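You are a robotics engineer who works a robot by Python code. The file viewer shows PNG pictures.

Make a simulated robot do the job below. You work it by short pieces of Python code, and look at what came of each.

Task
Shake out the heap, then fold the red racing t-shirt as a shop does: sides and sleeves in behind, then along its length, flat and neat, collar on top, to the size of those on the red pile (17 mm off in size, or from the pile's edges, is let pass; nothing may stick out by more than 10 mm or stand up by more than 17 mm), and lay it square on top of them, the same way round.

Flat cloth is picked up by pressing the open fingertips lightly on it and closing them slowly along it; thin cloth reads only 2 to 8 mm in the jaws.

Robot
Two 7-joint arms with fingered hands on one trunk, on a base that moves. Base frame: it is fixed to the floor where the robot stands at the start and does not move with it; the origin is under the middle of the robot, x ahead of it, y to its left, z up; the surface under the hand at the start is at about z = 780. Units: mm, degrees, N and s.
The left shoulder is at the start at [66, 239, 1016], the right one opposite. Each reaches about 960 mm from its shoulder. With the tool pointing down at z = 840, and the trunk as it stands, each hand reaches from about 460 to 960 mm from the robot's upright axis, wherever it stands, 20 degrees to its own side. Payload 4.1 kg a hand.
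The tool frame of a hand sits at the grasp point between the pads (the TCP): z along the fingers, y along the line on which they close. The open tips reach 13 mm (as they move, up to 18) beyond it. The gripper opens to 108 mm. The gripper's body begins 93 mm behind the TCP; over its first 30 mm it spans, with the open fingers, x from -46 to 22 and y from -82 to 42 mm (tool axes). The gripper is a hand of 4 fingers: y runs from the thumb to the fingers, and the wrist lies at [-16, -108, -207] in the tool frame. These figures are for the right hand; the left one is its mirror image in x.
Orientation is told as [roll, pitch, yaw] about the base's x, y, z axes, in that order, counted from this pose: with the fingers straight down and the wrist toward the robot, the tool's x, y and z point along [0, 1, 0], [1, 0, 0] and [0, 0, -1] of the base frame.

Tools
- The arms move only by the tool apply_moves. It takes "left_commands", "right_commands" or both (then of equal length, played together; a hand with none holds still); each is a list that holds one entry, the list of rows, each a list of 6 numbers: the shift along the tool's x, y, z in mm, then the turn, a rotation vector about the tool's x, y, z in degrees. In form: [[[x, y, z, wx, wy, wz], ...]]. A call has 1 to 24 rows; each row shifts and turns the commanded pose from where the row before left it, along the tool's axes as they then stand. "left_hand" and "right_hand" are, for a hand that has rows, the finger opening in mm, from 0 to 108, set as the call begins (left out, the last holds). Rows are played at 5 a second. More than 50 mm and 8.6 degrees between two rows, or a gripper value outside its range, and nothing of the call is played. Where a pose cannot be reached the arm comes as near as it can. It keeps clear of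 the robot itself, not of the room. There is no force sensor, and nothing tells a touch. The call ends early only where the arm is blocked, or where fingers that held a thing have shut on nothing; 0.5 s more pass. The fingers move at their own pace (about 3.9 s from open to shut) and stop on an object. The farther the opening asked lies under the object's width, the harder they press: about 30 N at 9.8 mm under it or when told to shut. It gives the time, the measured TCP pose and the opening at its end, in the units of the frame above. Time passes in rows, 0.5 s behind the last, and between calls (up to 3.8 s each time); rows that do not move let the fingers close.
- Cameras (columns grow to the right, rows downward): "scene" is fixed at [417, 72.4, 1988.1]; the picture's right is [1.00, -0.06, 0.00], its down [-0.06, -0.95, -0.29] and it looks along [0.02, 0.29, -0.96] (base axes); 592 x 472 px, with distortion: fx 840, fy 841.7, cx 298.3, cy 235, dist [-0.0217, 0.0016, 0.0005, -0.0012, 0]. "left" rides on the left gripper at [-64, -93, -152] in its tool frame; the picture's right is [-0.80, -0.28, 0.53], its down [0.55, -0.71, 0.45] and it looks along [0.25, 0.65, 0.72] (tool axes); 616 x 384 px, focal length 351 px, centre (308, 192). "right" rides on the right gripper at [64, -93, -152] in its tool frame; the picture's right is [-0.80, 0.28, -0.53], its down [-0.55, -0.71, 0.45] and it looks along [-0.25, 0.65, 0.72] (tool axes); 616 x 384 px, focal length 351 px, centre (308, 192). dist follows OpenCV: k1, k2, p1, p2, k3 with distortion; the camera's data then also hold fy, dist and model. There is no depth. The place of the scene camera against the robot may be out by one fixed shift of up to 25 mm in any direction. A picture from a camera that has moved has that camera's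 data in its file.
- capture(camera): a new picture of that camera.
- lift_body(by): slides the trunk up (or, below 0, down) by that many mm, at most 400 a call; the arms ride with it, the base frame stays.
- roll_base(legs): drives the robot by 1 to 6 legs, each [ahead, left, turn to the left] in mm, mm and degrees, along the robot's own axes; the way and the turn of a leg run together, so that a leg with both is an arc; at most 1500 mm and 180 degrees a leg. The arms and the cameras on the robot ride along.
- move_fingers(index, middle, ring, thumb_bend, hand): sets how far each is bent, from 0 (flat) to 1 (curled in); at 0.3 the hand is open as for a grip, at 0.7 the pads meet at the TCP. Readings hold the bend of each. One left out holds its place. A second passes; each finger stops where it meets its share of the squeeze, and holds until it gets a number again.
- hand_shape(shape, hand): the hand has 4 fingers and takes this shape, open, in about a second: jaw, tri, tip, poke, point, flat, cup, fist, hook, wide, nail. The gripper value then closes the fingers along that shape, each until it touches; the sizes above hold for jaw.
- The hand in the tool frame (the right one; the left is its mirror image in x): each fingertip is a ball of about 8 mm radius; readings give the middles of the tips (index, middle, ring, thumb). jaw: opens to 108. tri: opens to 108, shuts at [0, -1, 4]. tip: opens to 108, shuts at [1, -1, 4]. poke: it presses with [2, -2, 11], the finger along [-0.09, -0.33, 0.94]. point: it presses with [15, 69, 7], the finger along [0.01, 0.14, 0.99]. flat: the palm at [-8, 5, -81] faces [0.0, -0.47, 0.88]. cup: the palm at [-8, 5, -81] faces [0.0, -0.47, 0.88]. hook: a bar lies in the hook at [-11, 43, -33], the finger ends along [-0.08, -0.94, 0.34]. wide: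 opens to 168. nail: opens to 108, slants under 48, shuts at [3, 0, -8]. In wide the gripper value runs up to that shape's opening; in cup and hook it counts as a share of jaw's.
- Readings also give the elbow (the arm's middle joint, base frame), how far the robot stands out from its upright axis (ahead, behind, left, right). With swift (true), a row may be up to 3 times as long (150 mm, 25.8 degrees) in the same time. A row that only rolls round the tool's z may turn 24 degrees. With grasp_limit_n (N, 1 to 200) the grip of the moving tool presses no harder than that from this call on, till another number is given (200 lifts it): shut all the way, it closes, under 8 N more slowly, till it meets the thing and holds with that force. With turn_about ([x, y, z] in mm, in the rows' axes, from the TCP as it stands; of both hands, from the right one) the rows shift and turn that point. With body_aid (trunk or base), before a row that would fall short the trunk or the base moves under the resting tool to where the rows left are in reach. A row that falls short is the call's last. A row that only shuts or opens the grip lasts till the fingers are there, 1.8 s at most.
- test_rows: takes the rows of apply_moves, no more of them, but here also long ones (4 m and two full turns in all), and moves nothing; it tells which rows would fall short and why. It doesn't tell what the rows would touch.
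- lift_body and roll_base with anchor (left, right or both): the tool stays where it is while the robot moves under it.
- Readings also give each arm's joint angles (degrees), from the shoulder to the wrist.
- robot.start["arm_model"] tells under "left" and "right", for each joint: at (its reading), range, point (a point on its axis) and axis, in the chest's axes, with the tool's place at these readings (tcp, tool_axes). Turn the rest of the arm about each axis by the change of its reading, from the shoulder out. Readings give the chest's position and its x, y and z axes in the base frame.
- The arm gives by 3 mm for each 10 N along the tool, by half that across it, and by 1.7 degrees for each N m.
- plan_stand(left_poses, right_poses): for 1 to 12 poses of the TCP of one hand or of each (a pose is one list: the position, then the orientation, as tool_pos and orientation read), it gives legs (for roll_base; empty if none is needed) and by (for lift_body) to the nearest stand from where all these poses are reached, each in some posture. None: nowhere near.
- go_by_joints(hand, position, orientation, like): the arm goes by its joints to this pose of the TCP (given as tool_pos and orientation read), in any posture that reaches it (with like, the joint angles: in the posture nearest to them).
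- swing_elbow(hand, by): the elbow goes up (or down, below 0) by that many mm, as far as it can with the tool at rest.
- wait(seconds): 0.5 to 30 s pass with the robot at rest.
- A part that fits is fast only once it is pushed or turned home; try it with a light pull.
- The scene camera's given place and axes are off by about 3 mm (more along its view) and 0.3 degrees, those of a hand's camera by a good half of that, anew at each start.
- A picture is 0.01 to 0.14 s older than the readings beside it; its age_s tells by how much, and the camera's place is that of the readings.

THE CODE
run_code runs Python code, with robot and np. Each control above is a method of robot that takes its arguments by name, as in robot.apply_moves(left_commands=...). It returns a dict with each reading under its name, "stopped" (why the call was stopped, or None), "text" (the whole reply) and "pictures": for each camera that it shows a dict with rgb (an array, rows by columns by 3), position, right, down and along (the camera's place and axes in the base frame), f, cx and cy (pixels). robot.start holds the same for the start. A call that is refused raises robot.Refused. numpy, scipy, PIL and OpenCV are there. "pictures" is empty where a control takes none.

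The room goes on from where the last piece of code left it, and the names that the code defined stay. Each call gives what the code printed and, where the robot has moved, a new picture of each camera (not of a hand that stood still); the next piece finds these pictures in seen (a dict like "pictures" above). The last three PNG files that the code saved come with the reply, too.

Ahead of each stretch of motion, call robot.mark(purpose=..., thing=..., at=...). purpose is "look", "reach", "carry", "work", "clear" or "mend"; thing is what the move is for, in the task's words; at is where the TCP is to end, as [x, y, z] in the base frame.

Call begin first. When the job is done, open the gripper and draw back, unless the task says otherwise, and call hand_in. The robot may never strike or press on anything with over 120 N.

Request:
begin()

```text
The code runs in /workdir/runs/start0.
clock: 0.0
left_tool_pos: [409.5, 561.7, 1007.8]
left_orientation: [0.1, 0.3, 0.2]
left_gripper_width: 107.6
left_shape: jaw
left_bend: [0.3, 0.3, 0.3, 0.3]
left_fingertips: [[-9.0, 60.9, 4.2], [9.6, 60.8, 4.2], [28.1, 61.8, 0.0], [6.9, -60.7, 2.1]]
left_joint angles: [-9.7, 80.2, 53.6, 123.9, 89.7, -98.9, 24.4]
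left_elbow: [59.0, 621.0, 975.0]
right_tool_pos: [556.1, 82.3, 1001.2]
right_orientation: [0.0, 0.0, 0.0]
right_gripper_width: 108.0
right_shape: jaw
right_bend: [0.3, 0.3, 0.3, 0.3]
right_fingertips: [[9.5, 60.7, 3.5], [-9.8, 62.0, 4.1], [-27.0, 61.8, 0.1], [-7.6, -61.0, 1.9]]
right_joint angles: [104.4, 31.8, -61.8, 93.5, -108.5, 98.6, -99.4]
right_elbow: [453.0, -266.0, 1166.0]
trunk travel left (down, up): [-523.0, 417.0]
robot x, y, heading: [-0.6, 0.1, 0.1]
stands out: [640.0, 290.0, 690.0, 330.0]
chest position: [3.1, 2.4, 1015.8]
chest axes: [[1.0, 0.0, -0.0031], [0.0, 1.0, -0.0023], [0.0031, 0.0023, 1.0]]
at 0 s; pictures: scene, right, left
```

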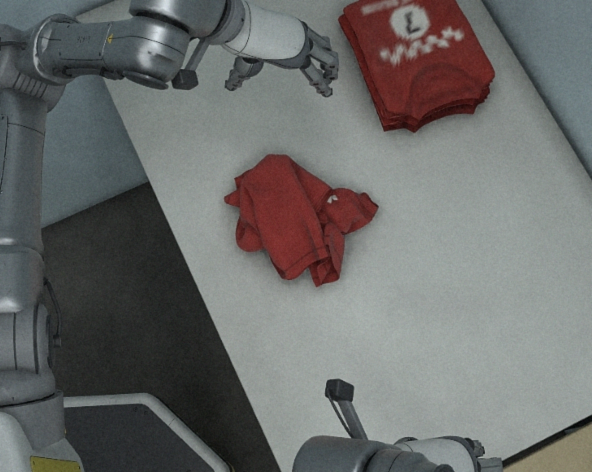

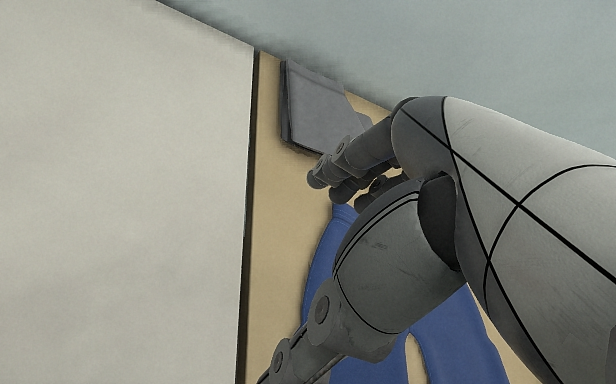

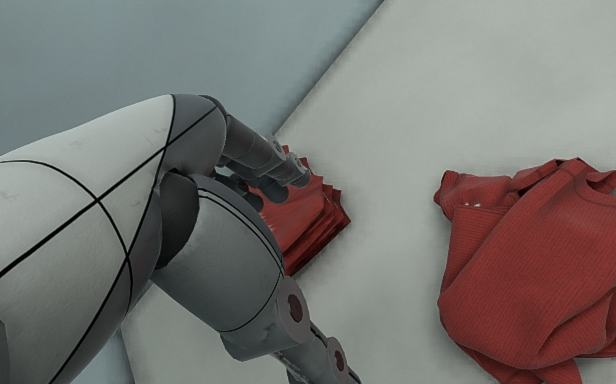

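```python
import numpy as np, cv2, json
from PIL import Image
S=robot.start
print(S.keys())
for k,v in S['pictures'].items():
    print(k,{a:(b if a!='rgb' else b.shape) for a,b in v.items()})
print(S['arm_model'])
print(S['text'])
def save(img,name,s=2):
    Image.fromarray(img).resize((int(img.shape[1]*s),int(img.shape[0]*s)),Image.LANCZOS).save(name)
save(S['pictures']['scene']['rgb'],'a.png',2.5)
```

```text
dict_keys(['stopped', 'text', 'clock', 'left_tool_pos', 'left_orientation', 'left_gripper_width', 'left_shape', 'left_bend', 'left_fingertips', 'left_joint angles', 'left_elbow', 'right_tool_pos', 'right_orientation', 'right_gripper_width', 'right_shape', 'right_bend', 'right_fingertips', 'right_joint angles', 'right_elbow', 'trunk travel left (down, up)', 'robot x, y, heading', 'stands out', 'chest position', 'chest axes', 'pictures', 'arm_model'])
scene {'position': array([ 417. ,   72.4, 1988.1]), 'right': array([ 0.9982, -0.0593,  0.    ]), 'down': array([-0.0567, -0.955 , -0.291 ]), 'along': array([ 0.0173,  0.2905, -0.9567]), 'f': 840.0, 'cx': 298.3, 'cy': 235.0, 'fy': 841.7, 'dist': array([-0.0217,  0.0016,  0.0005, -0.0012,  0.    ]), 'model': 'radial', 'age_s': 0.088, 'rgb': (472, 592, 3)}
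right {'position': array([ 462.9,  146.1, 1153.3]), 'right': array([ 0.2827, -0.7981,  0.5322]), 'down': array([-0.7063, -0.5485, -0.4473]), 'along': array([ 0.649 , -0.2496, -0.7187]), 'f': 351.2, 'cx': 308.0, 'cy': 192.0, 'age_s': 0.084, 'rgb': (384, 616, 3)}
left {'position': array([ 318. ,  496.8, 1160.1]), 'right': array([-0.2834, -0.798 , -0.5318]), 'down': array([-0.7095,  0.5475, -0.4436]), 'along': array([ 0.6452,  0.2516, -0.7214]), 'f': 351.2, 'cx': 308.0, 'cy': 192.0, 'age_s': 0.1, 'rgb': (384, 616, 3)}
{'left': {'at': [-9.67, 80.16, 53.56, 123.94, 89.69, -98.91, 24.39], 'range': [[-66.0, 170.0], [-23.0, 147.0], [-147.0, 147.0], [2.0, 144.0], [-164.0, 164.0], [-115.0, 115.0], [-172.0, 172.0]], 'point': [[66.9, 163.3, 0.9], [63.2, 236.8, 1.3], [54.5, 349.8, -17.3], [56.4, 618.8, -39.2], [132.9, 604.2, 38.8], [294.8, 571.6, 204.3], [327.9, 572.0, 160.4]], 'axis': [[0.0009, -0.9546, -0.2977], [0.9863, 0.05, -0.1573], [0.0758, -0.9838, 0.1627], [0.7064, -0.0621, -0.7051], [-0.6262, 0.4097, -0.6634], [-0.3263, -0.9104, -0.2542], [-0.6026, -0.0069, 0.798]], 'slides': [False, False, False, False, False, False, False], 'tcp': [403.2, 557.0, -2.6], 'tool_axes': [[-0.0036, 1.0, 0.0059], [1.0, 0.0036, 0.001], [0.001, 0.0059, -1.0]]}, 'right': {'at': [104.45, 31.82, -61.79, 93.55, -108.48, 98.59, -99.43], 'range': [[-66.0, 170.0], [-23.0, 147.0], [-147.0, 147.0], [2.0, 144.0], [-164.0, 164.0], [-115.0, 115.0], [-172.0, 172.0]], 'point': [[66.9, -168.0, 0.1], [87.8, -233.6, 26.0], [195.4, -253.2, 61.3], [449.3, -268.5, 151.4], [483.0, -169.1, 185.0], [440.6, 60.5, 195.8], [473.9, 60.7, 152.0]], 'axis': [[-0.0009, -0.956, 0.2933], [0.2524, -0.284, -0.925], [0.936, -0.1706, 0.3078], [-0.3383, -0.1958, 0.9204], [0.0387, 0.9744, 0.2215], [-0.7845, 0.1669, -0.5972], [0.6061, 0.0034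, -0.7953]], 'slides': [False, False, False, False, False, False, False], 'tcp': [549.9, 77.7, -10.5], 'tool_axes': [[0.0003, 1.0, 0.0046], [1.0, -0.0004, 0.0054], [0.0054, 0.0046, -1.0]]}}
clock: 0.0
left_tool_pos: [409.5, 561.7, 1007.8]
left_orientation: [0.1, 0.3, 0.2]
left_gripper_width: 107.6
left_shape: jaw
left_bend: [0.3, 0.3, 0.3, 0.3]
left_fingertips: [[-9.0, 60.9, 4.2], [9.6, 60.8, 4.2], [28.1, 61.8, 0.0], [6.9, -60.7, 2.1]]
left_joint angles: [-9.7, 80.2, 53.6, 123.9, 89.7, -98.9, 24.4]
left_elbow: [59.0, 621.0, 975.0]
right_tool_pos: [556.1, 82.3, 1001.2]
right_orientation: [0.0, 0.0, 0.0]
right_gripper_width: 108.0
right_shape: jaw
right_bend: [0.3, 0.3, 0.3, 0.3]
right_fingertips: [[9.5, 60.7, 3.5], [-9.8, 62.0, 4.1], [-27.0, 61.8, 0.1], [-7.6, -61.0, 1.9]]
right_joint angles: [104.4, 31.8, -61.8, 93.5, -108.5, 98.6, -99.4]
right_elbow: [453.0, -266.0, 1166.0]
trunk travel left (down, up): [-523.0, 417.0]
robot x, y, heading: [-0.6, 0.1, 0.1]
stands out: [640.0, 290.0, 690.0, 330.0]
chest position: [3.1, 2.4, 1015.8]
chest axes: [[1.0, 0.0, -0.0031], [0.0, 1.0, -0.0023], [0.0031, 0.0023, 1.0]]
at 0 s; pictures: a.png
```

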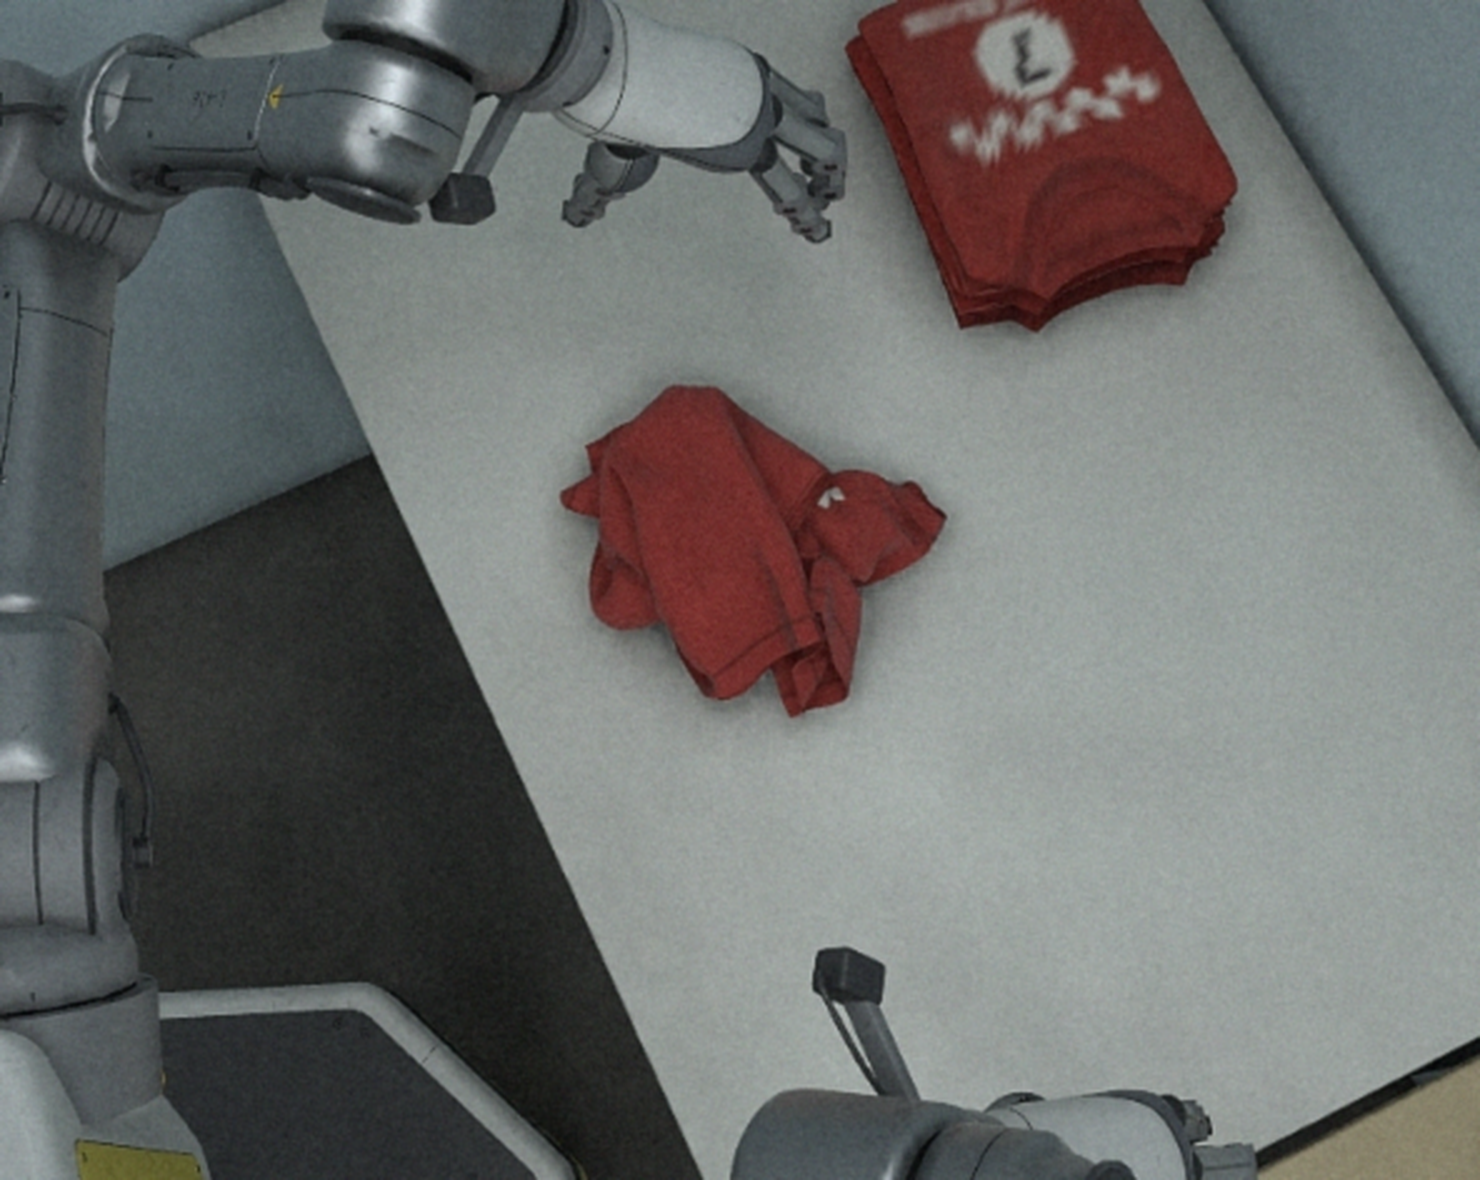

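```python
from scipy.spatial.transform import Rotation as Rot
from PIL import ImageDraw
OFF=np.zeros(3)
def campos(c): return np.array(c['position'])+(OFF if 'dist' in c and c['f']>800 else 0)
def proj(c,P):
    P=np.atleast_2d(np.array(P,float))-campos(c)
    z=P@c['along'];x=P@c['right']/z;y=P@c['down']/z
    if 'dist' in c:
        k1,k2,p1,p2,k3=c['dist'];r2=x*x+y*y;f=1+k1*r2+k2*r2*r2
        x,y=x*f+2*p1*x*y+p2*(r2+2*x*x),y*f+p1*(r2+2*y*y)+2*p2*x*y
    u=np.stack([c['cx']+c['f']*x,c['cy']+c.get('fy',c['f'])*y],-1)
    u[z<=0]=-1e4
    return u
def ray(c,u,v):
    x=(u-c['cx'])/c['f'];y=(v-c['cy'])/c.get('fy',c['f'])
    if 'dist' in c:
        K=np.array([[c['f'],0,c['cx']],[0,c['fy'],c['cy']],[0,0,1]])
        x,y=cv2.undistortPoints(np.array([[[u,v]]],float),K,np.array(c['dist']))[0,0]
    d=x*np.array(c['right'])+y*np.array(c['down'])+np.array(c['along'])
    return d/np.linalg.norm(d)
def bp(c,u,v,z=780):
    d=ray(c,u,v);p=campos(c);return p+d*(z-p[2])/d[2]
def tri(obs):
    A=np.zeros((3,3));b=np.zeros(3)
    for c,u,v in obs:
        d=ray(c,u,v);M=np.eye(3)-np.outer(d,d);A+=M;b+=M@campos(c)
    X=np.linalg.solve(A,b)
    return X,[np.round(proj(c,X)[0]-[u,v],1) for c,u,v in obs]
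sc=S['pictures']['scene']
for n,p in dict(e1=(150,182),e2=(280,470),e0=(104,80),f1=(483,0),f2=(591,180),r1=(503,467),r2=(591,414),heap=(285,215)).items():
    print(n,bp(sc,*p).round(0))
for h in ['left','right']:
    print(h)
rc=S['pictures']['right'];lc=S['pictures']['left']
for p in [(255,48),(236,383),(160,0)]: print('r',bp(rc,*p).round(0))
for p in [(384,0),(275,135),(121,330),(132,383)]: print('l',bp(lc,*p).round(0))
save(lc['rgb'],'l.png',2.4)
```

```text
e1 [217. 537. 780.]
e2 [393. 101. 780.]
e0 [145. 715. 780.]
f1 [767. 825. 780.]
f2 [894. 501. 780.]
r1 [703.  86. 780.]
r2 [838. 150. 780.]
heap [421. 472. 780.]
left
right
r [1006.  204.  780.]
r [535.  12. 780.]
r [952. 353. 780.]
l [940. 356. 780.]
l [817. 648. 780.]
l [ 639. 1050.  780.]
l [ 537. 1015.  780.]
at 0 s; pictures: l.png
```

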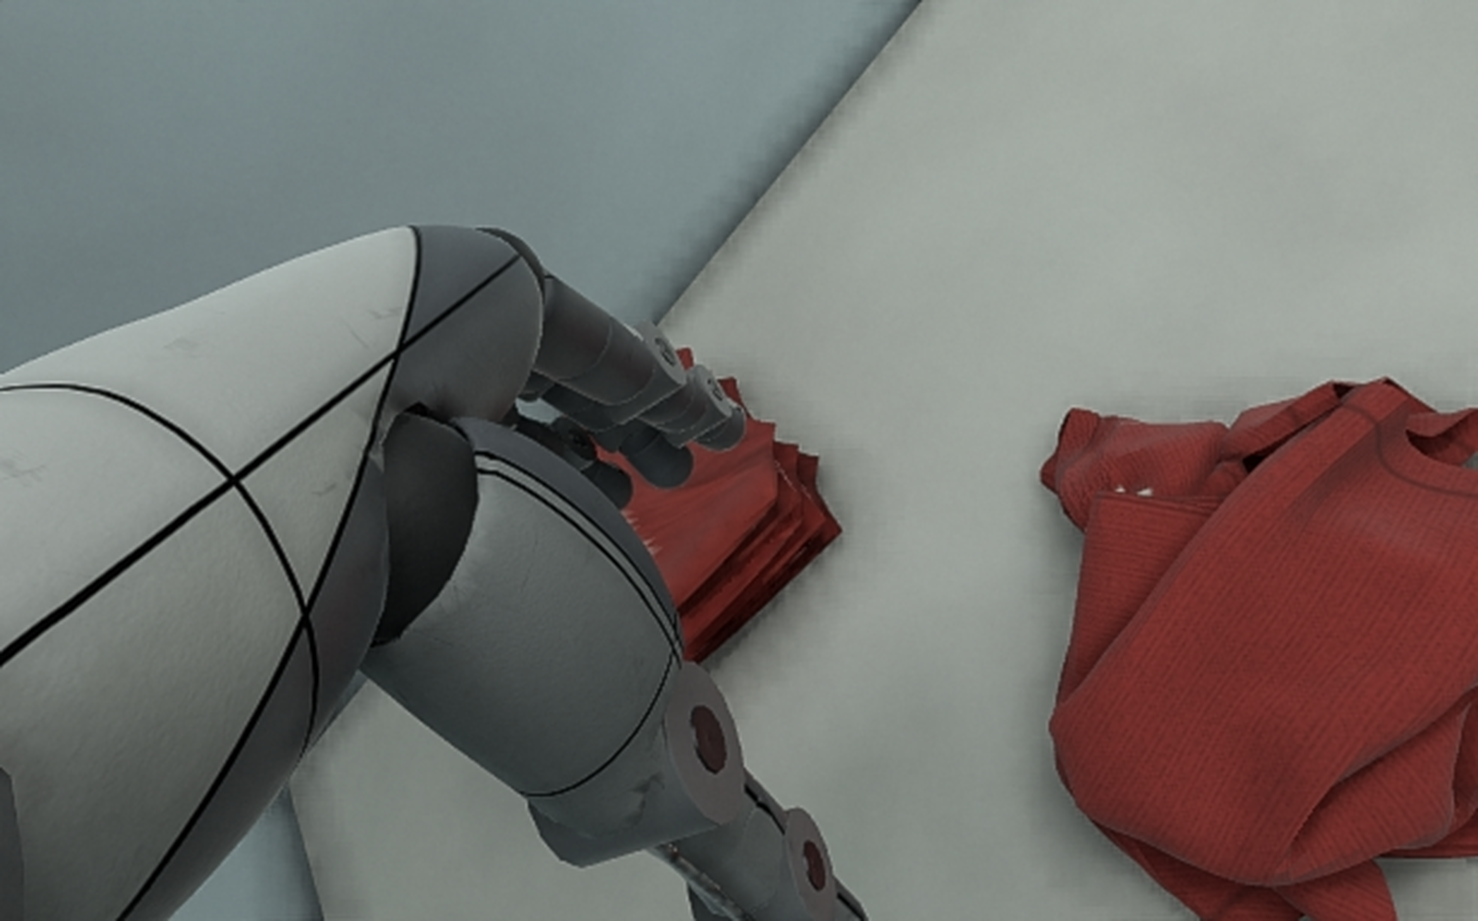

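```python
TH=np.radians(22.0)
U=np.array([np.cos(TH),np.sin(TH),0]);V=np.array([-np.sin(TH),np.cos(TH),0]);Z=np.array([0,0,1.])
def W(u,v,z): return u*U+v*V+z*Z
def T(p): p=np.array(p,float); return np.array([p@U,p@V,p[2]])
def ortho(c,name=None,z=780,ur=(330,1080),vr=(-260,800),s=1.4,grid=50,pts=()):
    # picture: up=+u, left=+v
    us=ur[1]-np.arange(int((ur[1]-ur[0])*s))/s; vs=vr[1]-np.arange(int((vr[1]-vr[0])*s))/s
    vv,uu=np.meshgrid(vs,us)
    P=uu[...,None]*U+vv[...,None]*V+z*Z
    px=proj(c,P.reshape(-1,3)).reshape(len(us),len(vs),2).astype(np.float32)
    im=cv2.remap(c['rgb'],px[...,0],px[...,1],cv2.INTER_CUBIC)
    im=(255*np.clip(im/255.*1.25,0,1)**0.85).astype(np.uint8)
    I=Image.fromarray(im);d=ImageDraw.Draw(I,'RGBA')
    if grid:
        for u in range(int(np.ceil(ur[0]/grid))*grid,ur[1],grid):
            y=(ur[1]-u)*s;d.line([(0,y),(I.width,y)],fill=(0,255,255,55));d.text((2,y),str(u),fill=(255,255,0))
        for v in range(int(np.ceil(vr[0]/grid))*grid,vr[1],grid):
            x=(vr[1]-v)*s;d.line([(x,0),(x,I.height)],fill=(0,255,255,55));d.text((x+2,2),str(v),fill=(255,255,0))
    for p in pts:
        x=(vr[1]-p[1])*s;y=(ur[1]-p[0])*s;d.ellipse([x-3,y-3,x+3,y+3],outline=(0,255,0))
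    if name:I.save(name)
    return I
ortho(sc,'a.png');ortho(lc,'b.png')
R0=np.array([[0,1,0],[1,0,0],[0,0,-1.]])
def Rof(o): return Rot.from_euler('xyz',o,degrees=True).as_matrix()@R0
def Oof(R): return Rot.from_matrix(R@R0.T).as_euler('xyz',degrees=True)
def tips(r,h): return np.array(r[h+'_tool_pos'])+np.array(r[h+'_fingertips'])@Rof(r[h+'_orientation']).T
print(proj(sc,tips(S,'left'))*2.5, proj(sc,lc['position'])*2.5,proj(sc,rc['position'])*2.5)
print(proj(lc,tips(S,'left'))*2.4)
```

```text
[[793.77920674 247.02858696]
 [791.07889986 214.43640607]
 [790.72828778 178.40215534]
 [556.60035169 230.078644  ]] [[460.9217183  222.30930463]] [[ 851.57438328 1022.79695116]]
[[722.11947125 431.52213177]
 [668.2048701  469.77060997]
 [606.20550998 497.15181202]
 [830.18695077 945.64374547]]
at 0 s; pictures: a.png, b.png
```

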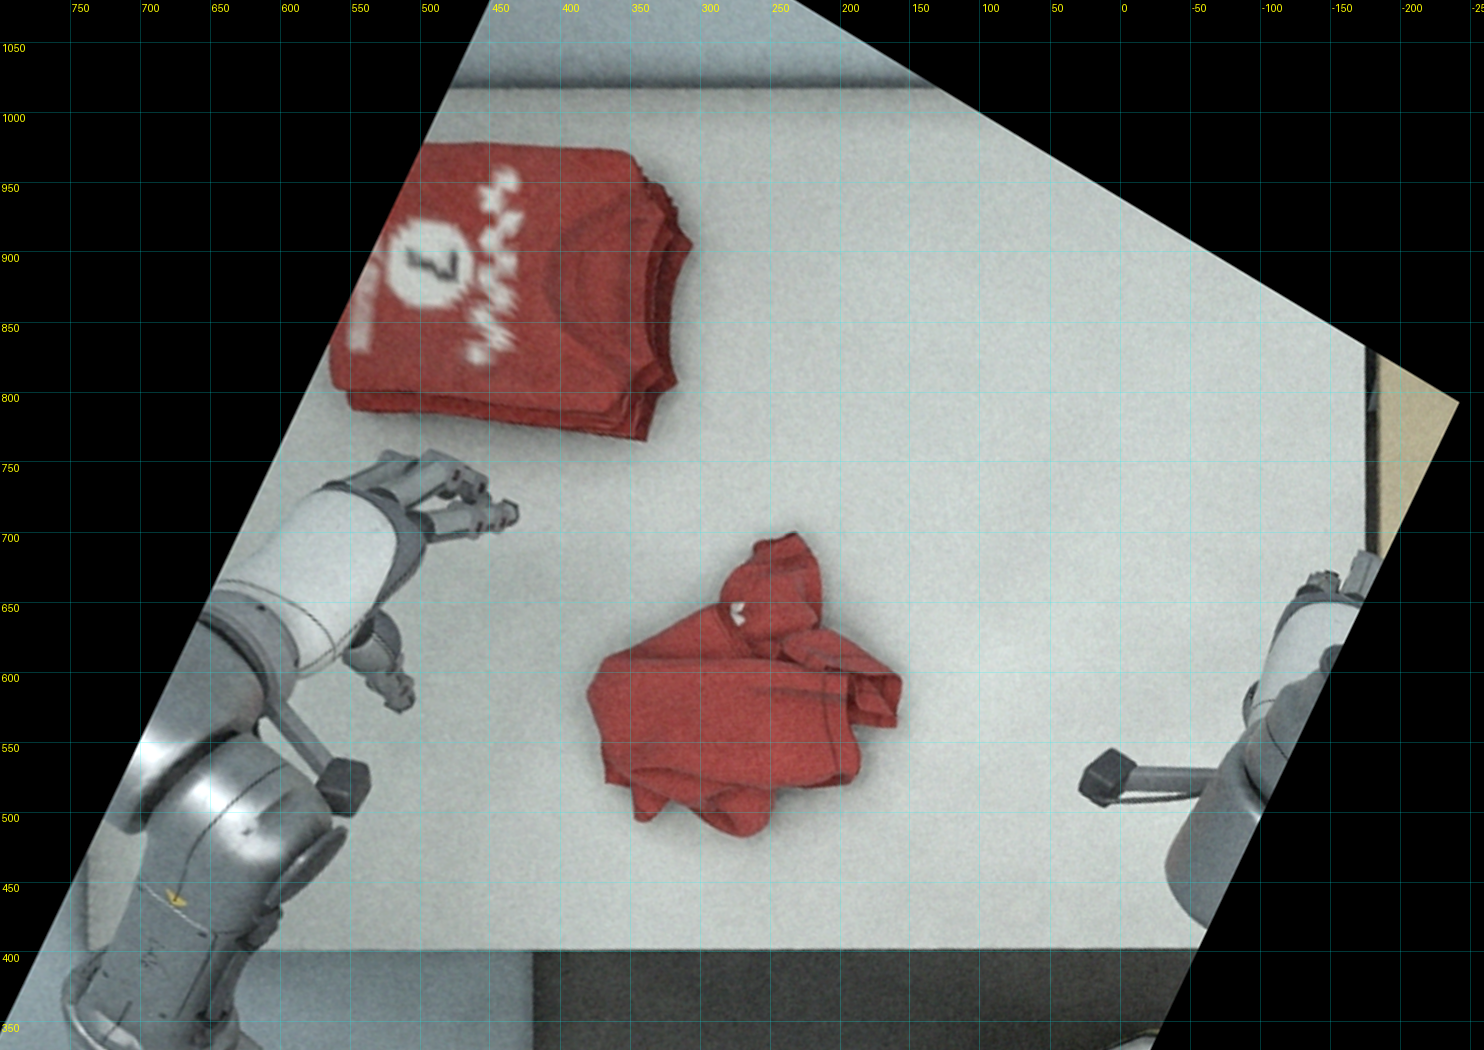

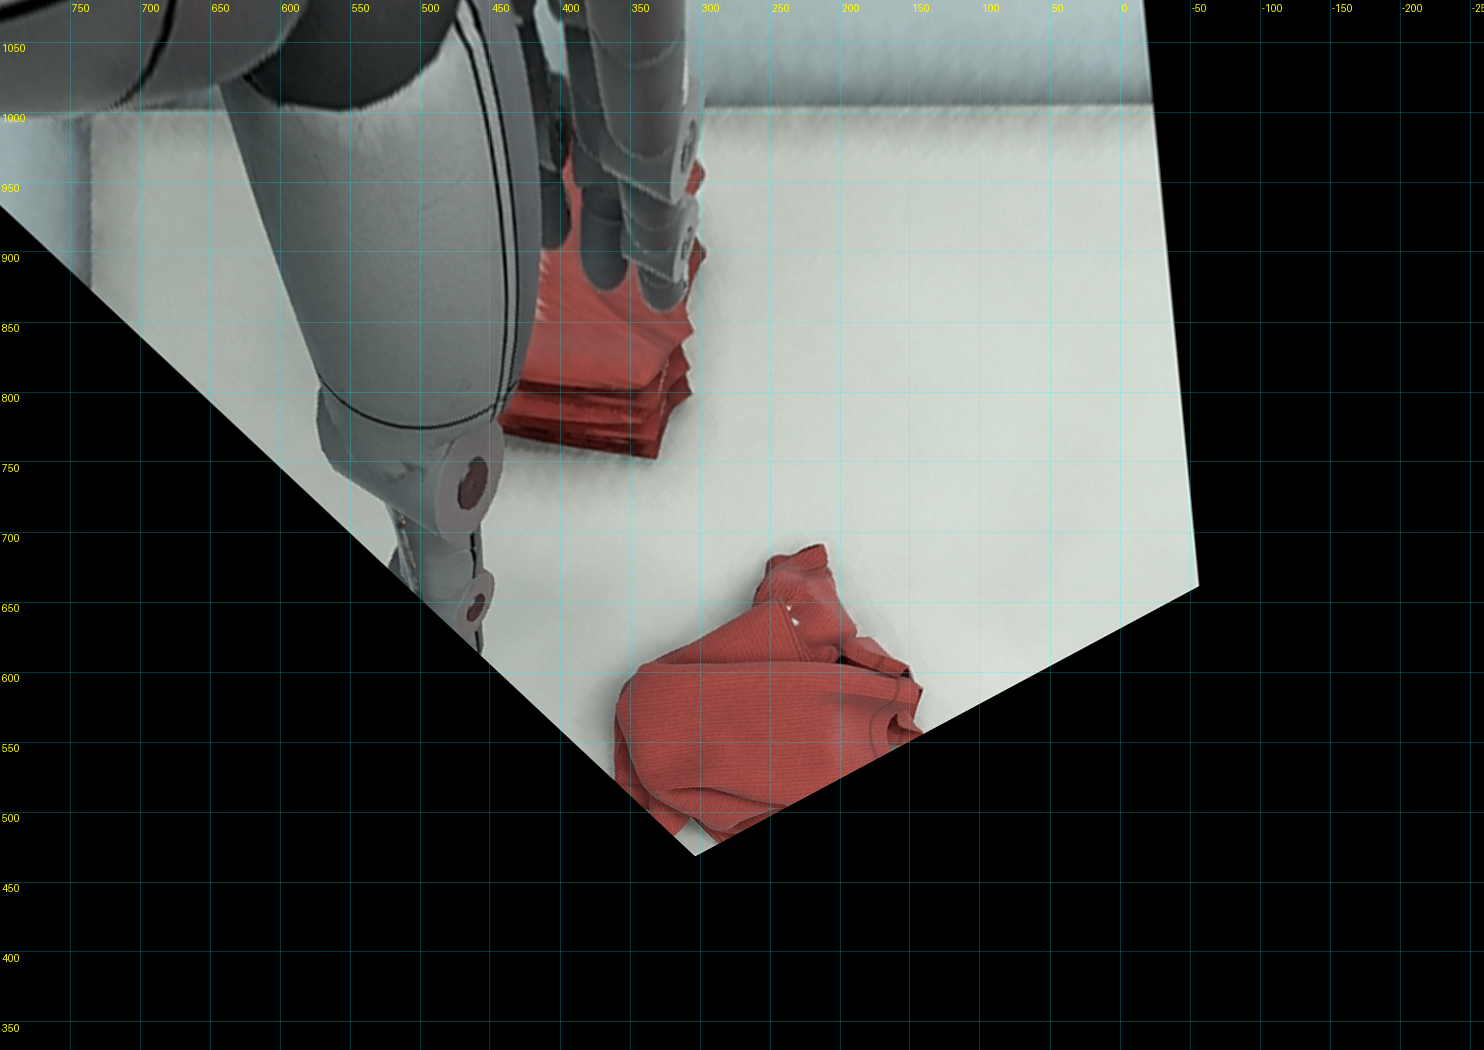

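```python
def grab(cam,n=6):
    cs=[robot.capture(camera=cam)['pictures'][cam] for i in range(n)]
    c=dict(cs[-1]);c['rgb']=np.mean([x['rgb'].astype(float) for x in cs],0).round().astype(np.uint8)
    c['sd']=np.std([x['rgb'].astype(float) for x in cs],0).mean()
    return c
def crop(c,box,name,s=6,gain=1.7,grid=20):
    x0,y0,x1,y1=box
    im=c['rgb'][y0:y1,x0:x1].astype(float)
    im=np.clip(im*gain,0,255).astype(np.uint8)
    I=Image.fromarray(im).resize((int((x1-x0)*s),int((y1-y0)*s)),Image.BICUBIC)
    d=ImageDraw.Draw(I,'RGBA')
    if grid:
        for x in range(-(-x0//grid)*grid,x1,grid):
            X=(x-x0+.5)*s;d.line([(X,0),(X,8)],fill=(0,0,255));d.text((X+2,8),str(x),fill=(0,0,255))
        for y in range(-(-y0//grid)*grid,y1,grid):
            Y=(y-y0+.5)*s;d.line([(0,Y),(8,Y)],fill=(0,0,255));d.text((10,Y-4),str(y),fill=(0,0,255))
    I.save(name);return I
sc=grab('scene',10);print(sc['sd'])
lc=grab('left',6)
crop(sc,(210,140,390,300),'a.png',7,1.7)
crop(lc,(420,140,616,384),'b.png',5,1.7)
crop(sc,(325,0,510,145),'c.png',7,1.7)
```

```text
2.4454107767858204
at 0 s; pictures: a.png, b.png, c.png
```

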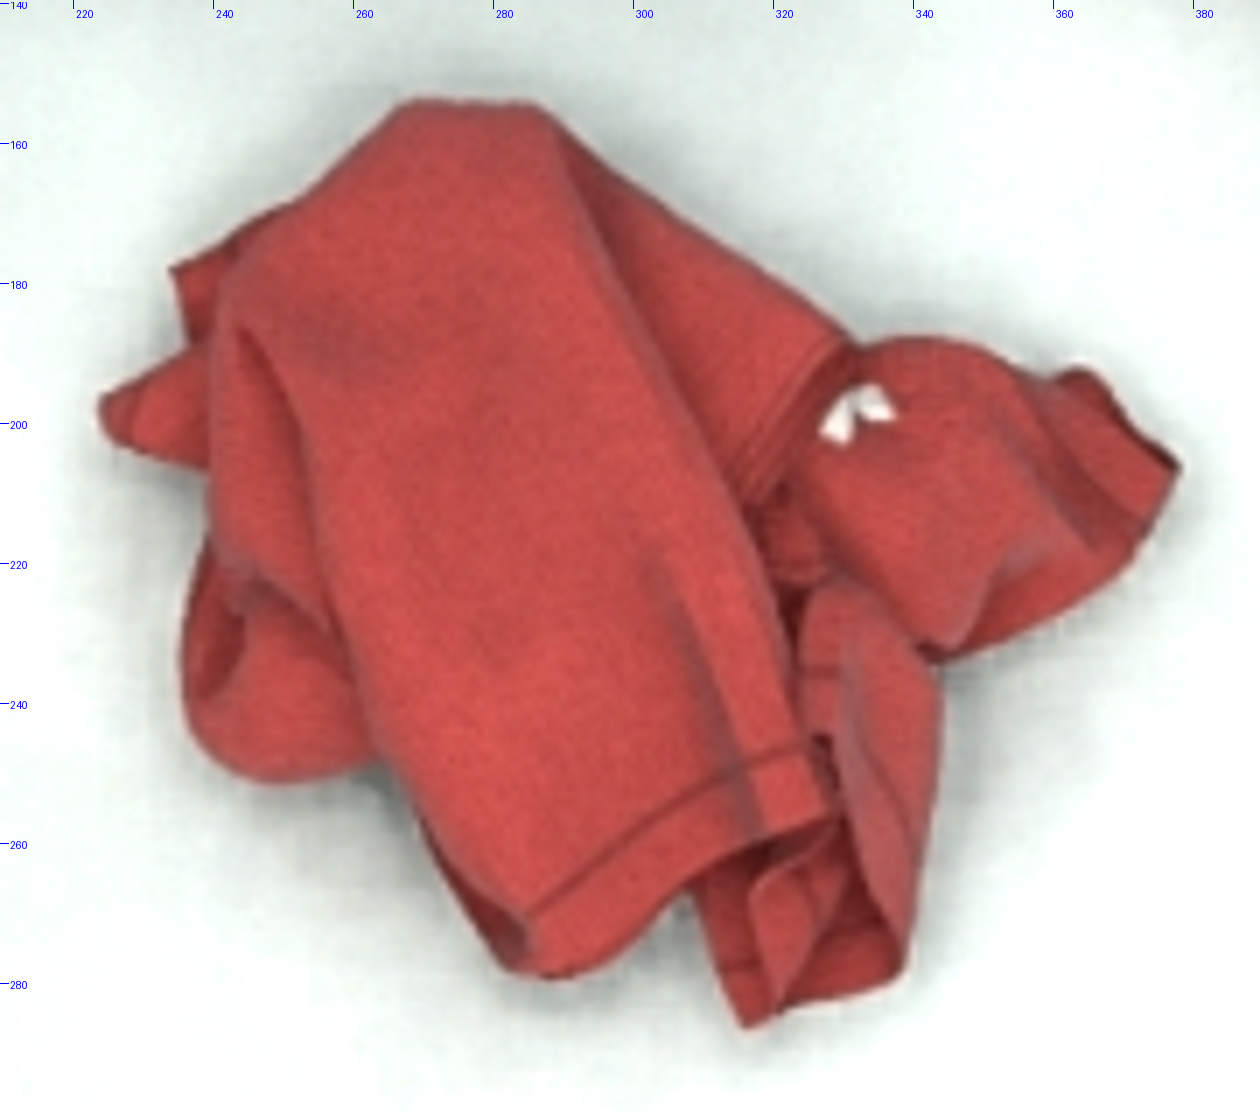

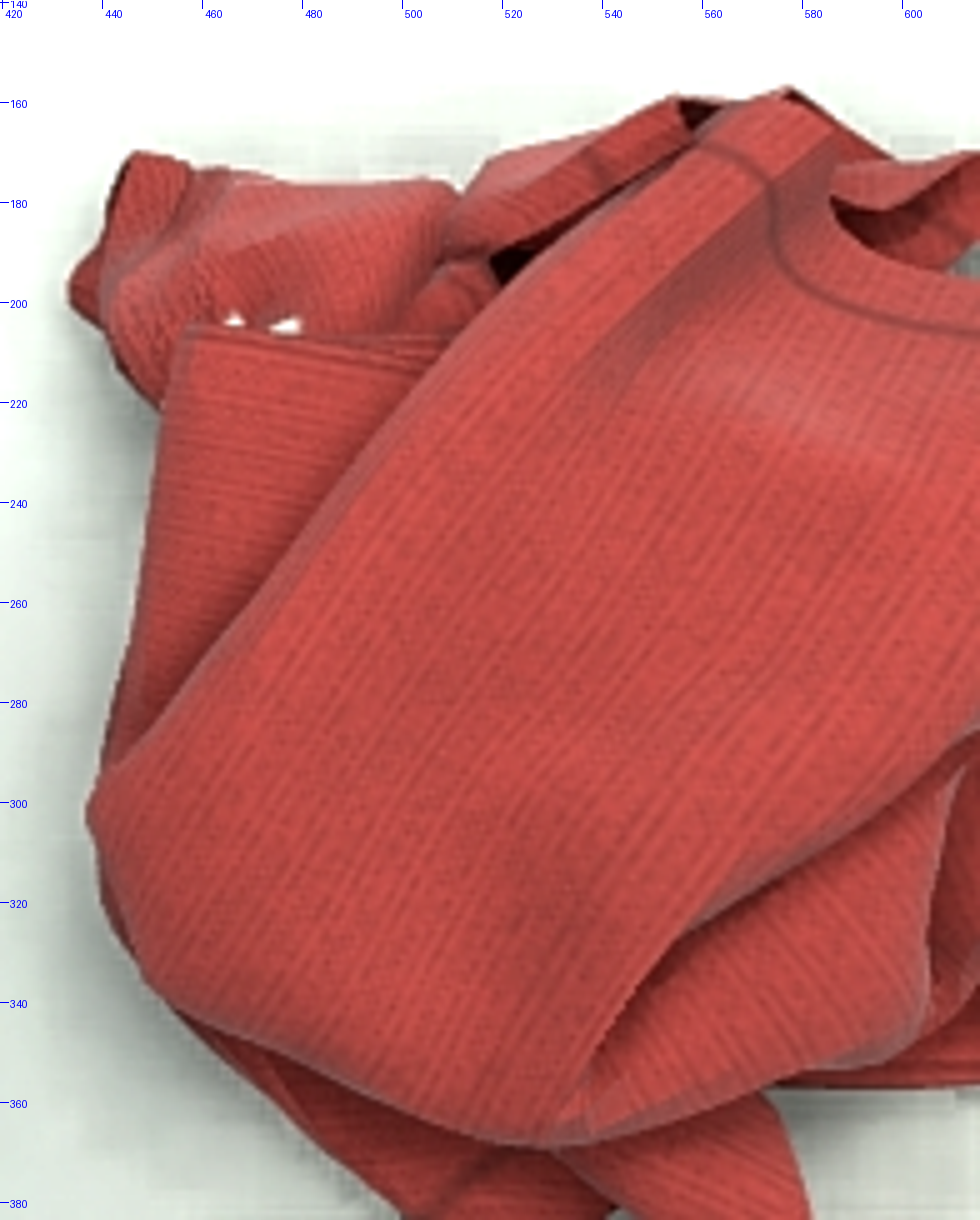

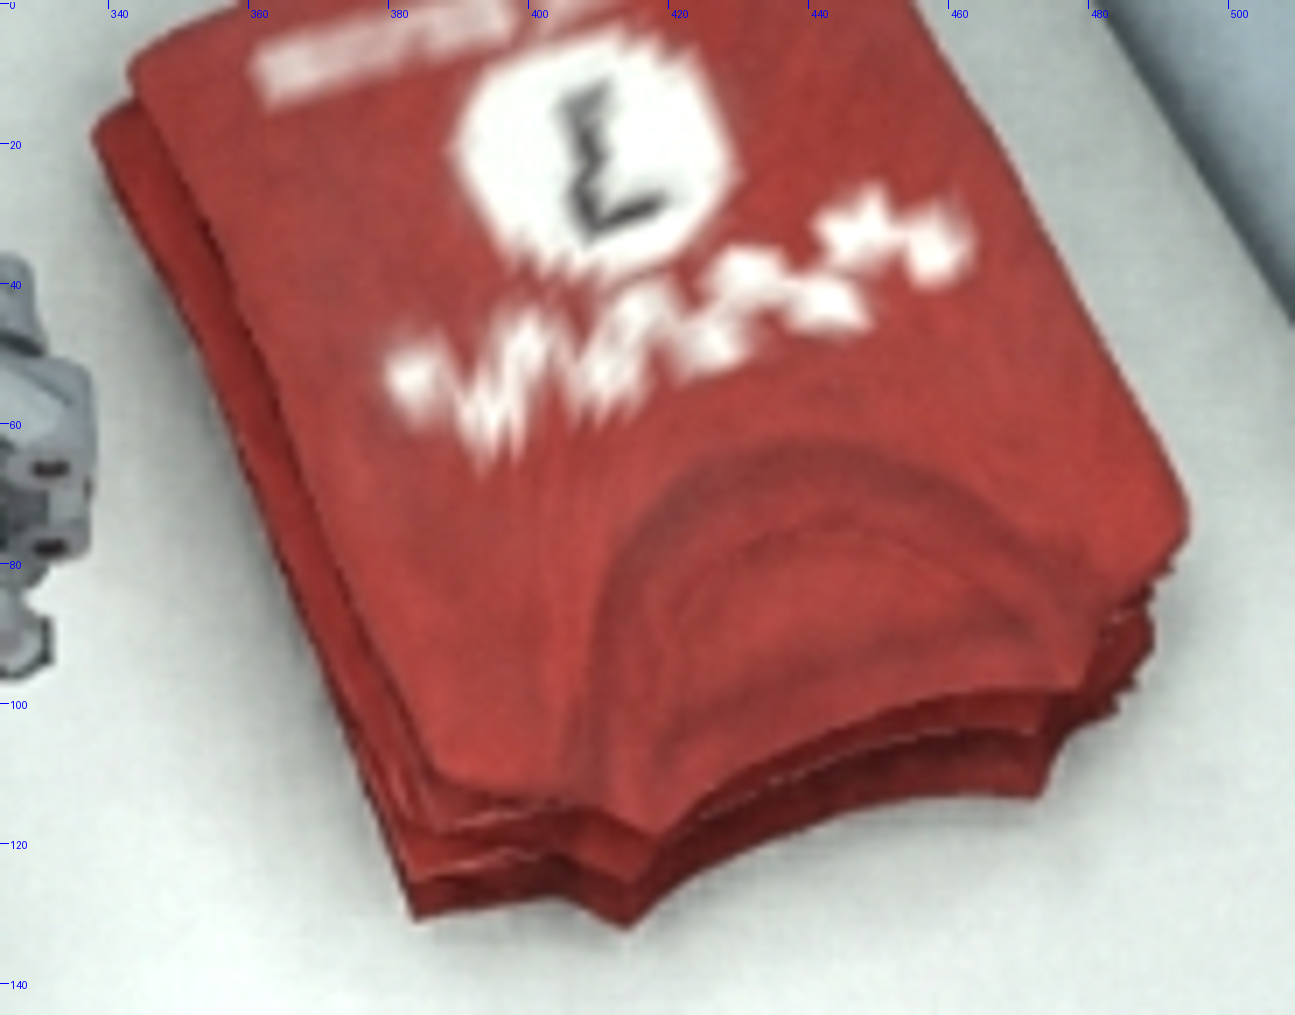

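```python
from scipy.optimize import least_squares
AM=S['arm_model']
def rotm(a,t):
    x,y,z=a;K=np.array([[0,-z,y],[z,0,-x],[-y,x,0]]);return np.eye(3)+np.sin(t)*K+(1-np.cos(t))*K@K
for h in AM:
    AM[h]['A']=np.array(AM[h]['axis']);AM[h]['A']/=np.linalg.norm(AM[h]['A'],axis=1)[:,None];AM[h]['P']=np.array(AM[h]['point'])
def fk(h,q):
    m=AM[h];R=np.eye(3);t=np.zeros(3);pts=[];ax=[]
    for i in range(7):
        a=m['A'][i];p=m['P'][i];pts.append(R@p+t);ax.append(R@a)
        Ri=rotm(a,np.radians(q[i]-m['at'][i]));t=R@(p-Ri@p)+t;R=R@Ri
    return R@np.array(m['tcp'])+t,R@np.array(m['tool_axes']).T,np.array(pts),np.array(ax)
def ik(h,p,R,q0,w=0.02):
    lo,hi=np.array(AM[h]['range']).T;q0=np.clip(q0,lo+3.1,hi-3.1)
    def f(q):
        P,Q,_,_=fk(h,q);return np.r_[P-p,Rot.from_matrix(Q@R.T).as_rotvec()*300,w*(q-q0)]
    def J(q):
        P,Q,pts,ax=fk(h,q);k=np.pi/180
        return np.vstack([np.cross(ax,P-pts).T*k,ax.T*300*k,w*np.eye(7)])
    s=least_squares(f,q0,jac=J,bounds=(lo+3,hi-3),max_nfev=60)
    return s.x,np.linalg.norm(s.fun[:6])
q0=np.array([20,50,40,100,80,-70,20.])
for cz in [1016,1150,1250,1350]:
    print('chest',cz)
    for y in [250,100,-50]:
        row=''
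        for x in [350,420,500,600,700,800,880,940]:
            s=''
            for yaw in [-90,-45,0,45]:
                q,e=ik('left',np.array([x,y,790-cz]),Rof([0,0,yaw]),q0);s+='o' if e<2 else '.'
            row+=f' {x}:{s}'
        print(y,row)
```

```text
chest 1016
250  350:.... 420:o... 500:oo.. 600:oooo 700:oooo 800:.ooo 880:..oo 940:....
100  350:.... 420:.... 500:oo.o 600:oooo 700:oooo 800:oooo 880:.oo. 940:....
-50  350:.... 420:oo.. 500:oooo 600:oooo 700:oooo 800:.ooo 880:.... 940:....
chest 1150
250  350:...o 420:oo.o 500:oooo 600:oooo 700:oooo 800:.ooo 880:..oo 940:....
100  350:..oo 420:oooo 500:oooo 600:oooo 700:oooo 800:.ooo 880:..o. 940:....
-50  350:ooo. 420:ooo. 500:ooo. 600:oooo 700:oooo 800:.oo. 880:.... 940:....
chest 1250
250  350:oooo 420:oooo 500:oooo 600:oooo 700:oooo 800:.ooo 880:.... 940:....
100  350:oooo 420:oooo 500:oooo 600:oooo 700:oooo 800:.ooo 880:.... 940:....
-50  350:oooo 420:oooo 500:oooo 600:oooo 700:oooo 800:.oo. 880:.... 940:....
chest 1350
250  350:oooo 420:oooo 500:oooo 600:oooo 700:.ooo 800:..oo 880:.... 940:....
100  350:oooo 420:oooo 500:oooo 600:oooo 700:oooo 800:..o. 880:.... 940:....
-50  350:oooo 420:oooo 500:oooo 600:oooo 700:.ooo 800:.... 880:.... 940:....
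at 0 s; pictures: none, as the robot has not moved
```

```python
last=S
def show(r,full=False):
    global last
    last=r
    s=f"t={r['clock']} stopped={r['stopped']}"
    for h in ['left','right']:
        o=np.array(r[h+'_orientation'])
        Rt=Rot.from_euler('z',-22,degrees=True).as_matrix()@Rof(o)
        s+=f"\n {h}: uvz={T(r[h+'_tool_pos']).round(1)} rpy_t={Oof(Rt).round(1)} w={r[h+'_gripper_width']} q={r[h+'_joint angles']} el={T(r[h+'_elbow']).round(0)}"
    b=r['robot x, y, heading'];s+=f"\n base uv={T([b[0],b[1],0]).round(0)[:2]} hd={b[2]-22:.1f} chest z={r['chest position'][2]}"
    print(s)
    if full: print(r['text'])
def leg_to(u,v,hd):
    b=last['robot x, y, heading'];p=W(u,v,0)[:2]-np.array(b[:2]);a=np.radians(b[2])
    d=np.array([[np.cos(a),np.sin(a)],[-np.sin(a),np.cos(a)]])@p
    th=np.radians(hd+22-b[2])
    if abs(th)>1e-3:
        Vm=np.array([[np.sin(th),-(1-np.cos(th))],[1-np.cos(th),np.sin(th)]])/th;d=np.linalg.solve(Vm,d)
    return [float(d[0]),float(d[1]),float(np.degrees(th))]
robot.mark(purpose='reach',thing='red racing t-shirt',at=[556,82,1151])
show(robot.lift_body(by=150))
lg=leg_to(10,170,0);print(lg)
robot.mark(purpose='reach',thing='red racing t-shirt',at=list(W(566,252,1151)))
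show(robot.roll_base(legs=[lg]),True)
```

```text
t=2.4 stopped=None
 left: uvz=[ 590.9  367.4 1157. ] rpy_t=[  0.    0.4 -21.8] w=107.6 q=[-9.7, 80.3, 53.6, 123.9, 89.8, -98.9, 24.5] el=[ 288.  553. 1125.]
 right: uvz=[ 547.2 -131.8 1150.5] rpy_t=[ -0.1   0.1 -22. ] w=108.0 q=[104.5, 31.8, -61.8, 93.4, -108.3, 98.6, -99.5] el=[ 320. -416. 1316.]
 base uv=[-1.  0.] hd=-21.9 chest z=1164.7
[-22.03815697187013, 169.62191440674587, 21.9]
t=6.7 stopped=stopped in leg 1: the robot was blocked (the scanner: something stands in an arm's way); the commanded pose is now the measured one
 left: uvz=[ 534.   533.  1157.9] rpy_t=[  0.    0.4 -12.2] w=107.6 q=[-9.6, 80.3, 53.6, 123.8, 89.9, -99.0, 24.5] el=[ 204.  666. 1125.]
 right: uvz=[ 573.9   33.4 1151.2] rpy_t=[ -0.1   0.1 -12.4] w=108.0 q=[104.6, 31.8, -61.8, 93.5, -108.3, 98.6, -99.5] el=[ 397. -285. 1316.]
 base uv=[14. 72.] hd=-12.6 chest z=1164.7
clock: 6.7
left_tool_pos: [295.5, 694.2, 1157.9]
left_orientation: [0.0, 0.4, 9.8]
left_gripper_width: 107.6
left_shape: jaw
left_bend: [0.3, 0.3, 0.3, 0.3]
left_fingertips: [[-9.0, 60.9, 4.2], [9.6, 60.8, 4.2], [28.1, 61.8, 0.0], [6.9, -60.7, 2.1]]
left_joint angles: [-9.6, 80.3, 53.6, 123.8, 89.9, -99.0, 24.5]
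left_elbow: [-60.0, 694.0, 1125.0]
right_tool_pos: [519.6, 246.0, 1151.2]
right_orientation: [-0.1, 0.1, 9.6]
right_gripper_width: 108.0
right_shape: jaw
right_bend: [0.3, 0.3, 0.3, 0.3]
right_fingertips: [[9.5, 60.7, 3.5], [-9.8, 62.0, 4.1], [-27.0, 61.8, 0.1], [-7.6, -61.0, 1.9]]
right_joint angles: [104.6, 31.8, -61.8, 93.5, -108.3, 98.6, -99.5]
right_elbow: [475.0, -115.0, 1316.0]
trunk travel left (down, up): [-672.0, 268.0]
robot x, y, heading: [-13.6, 72.1, 9.4]
stands out: [640.0, 290.0, 690.0, 330.0]
chest position: [-12.1, 75.3, 1164.7]
chest axes: [[0.9861, 0.1664, -0.0031], [-0.1664, 0.9861, -0.0023], [0.0027, 0.0028, 1.0]]
stopped in leg 1: the robot was blocked (the scanner: something stands in an arm's way); the commanded pose is now the measured one
at 7 s; pictures: scene, right, left
```

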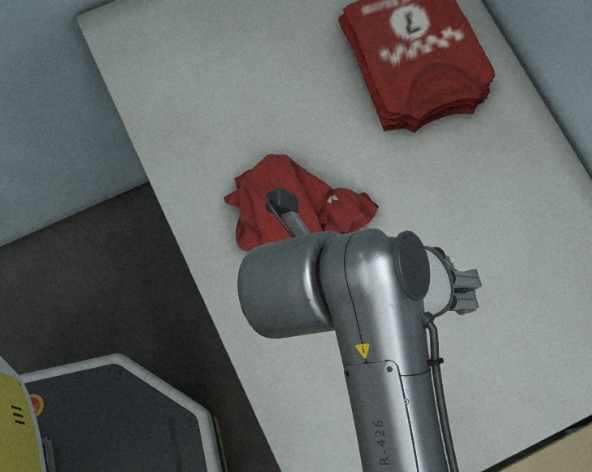

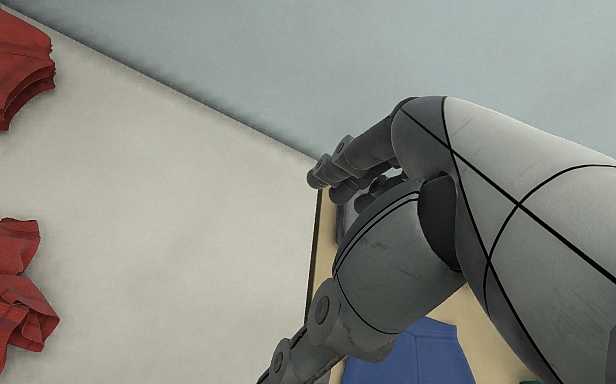

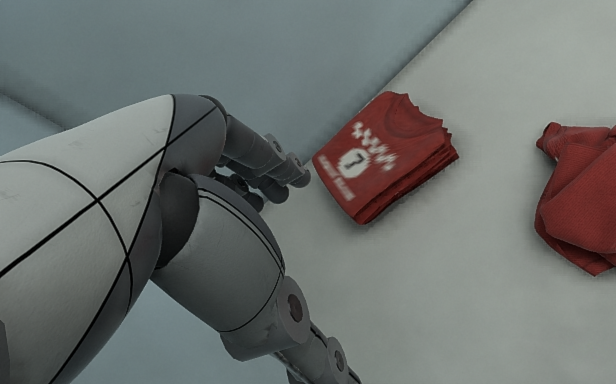

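```python
sc0,lc0=sc,lc
sc=grab('scene',8);lc=grab('left',6);rc=grab('right',6)
lc1,rc1=lc,rc
crop(lc,(300,80,470,235),'a.png',7,1.9)
ortho(rc,'b.png',ur=(200,1100),vr=(-700,500),s=1.1)
crop(lc,(0,0,616,384),'c.png',2.3,1.9,grid=50)
```

```text
at 7 s; pictures: a.png, b.png, c.png
```

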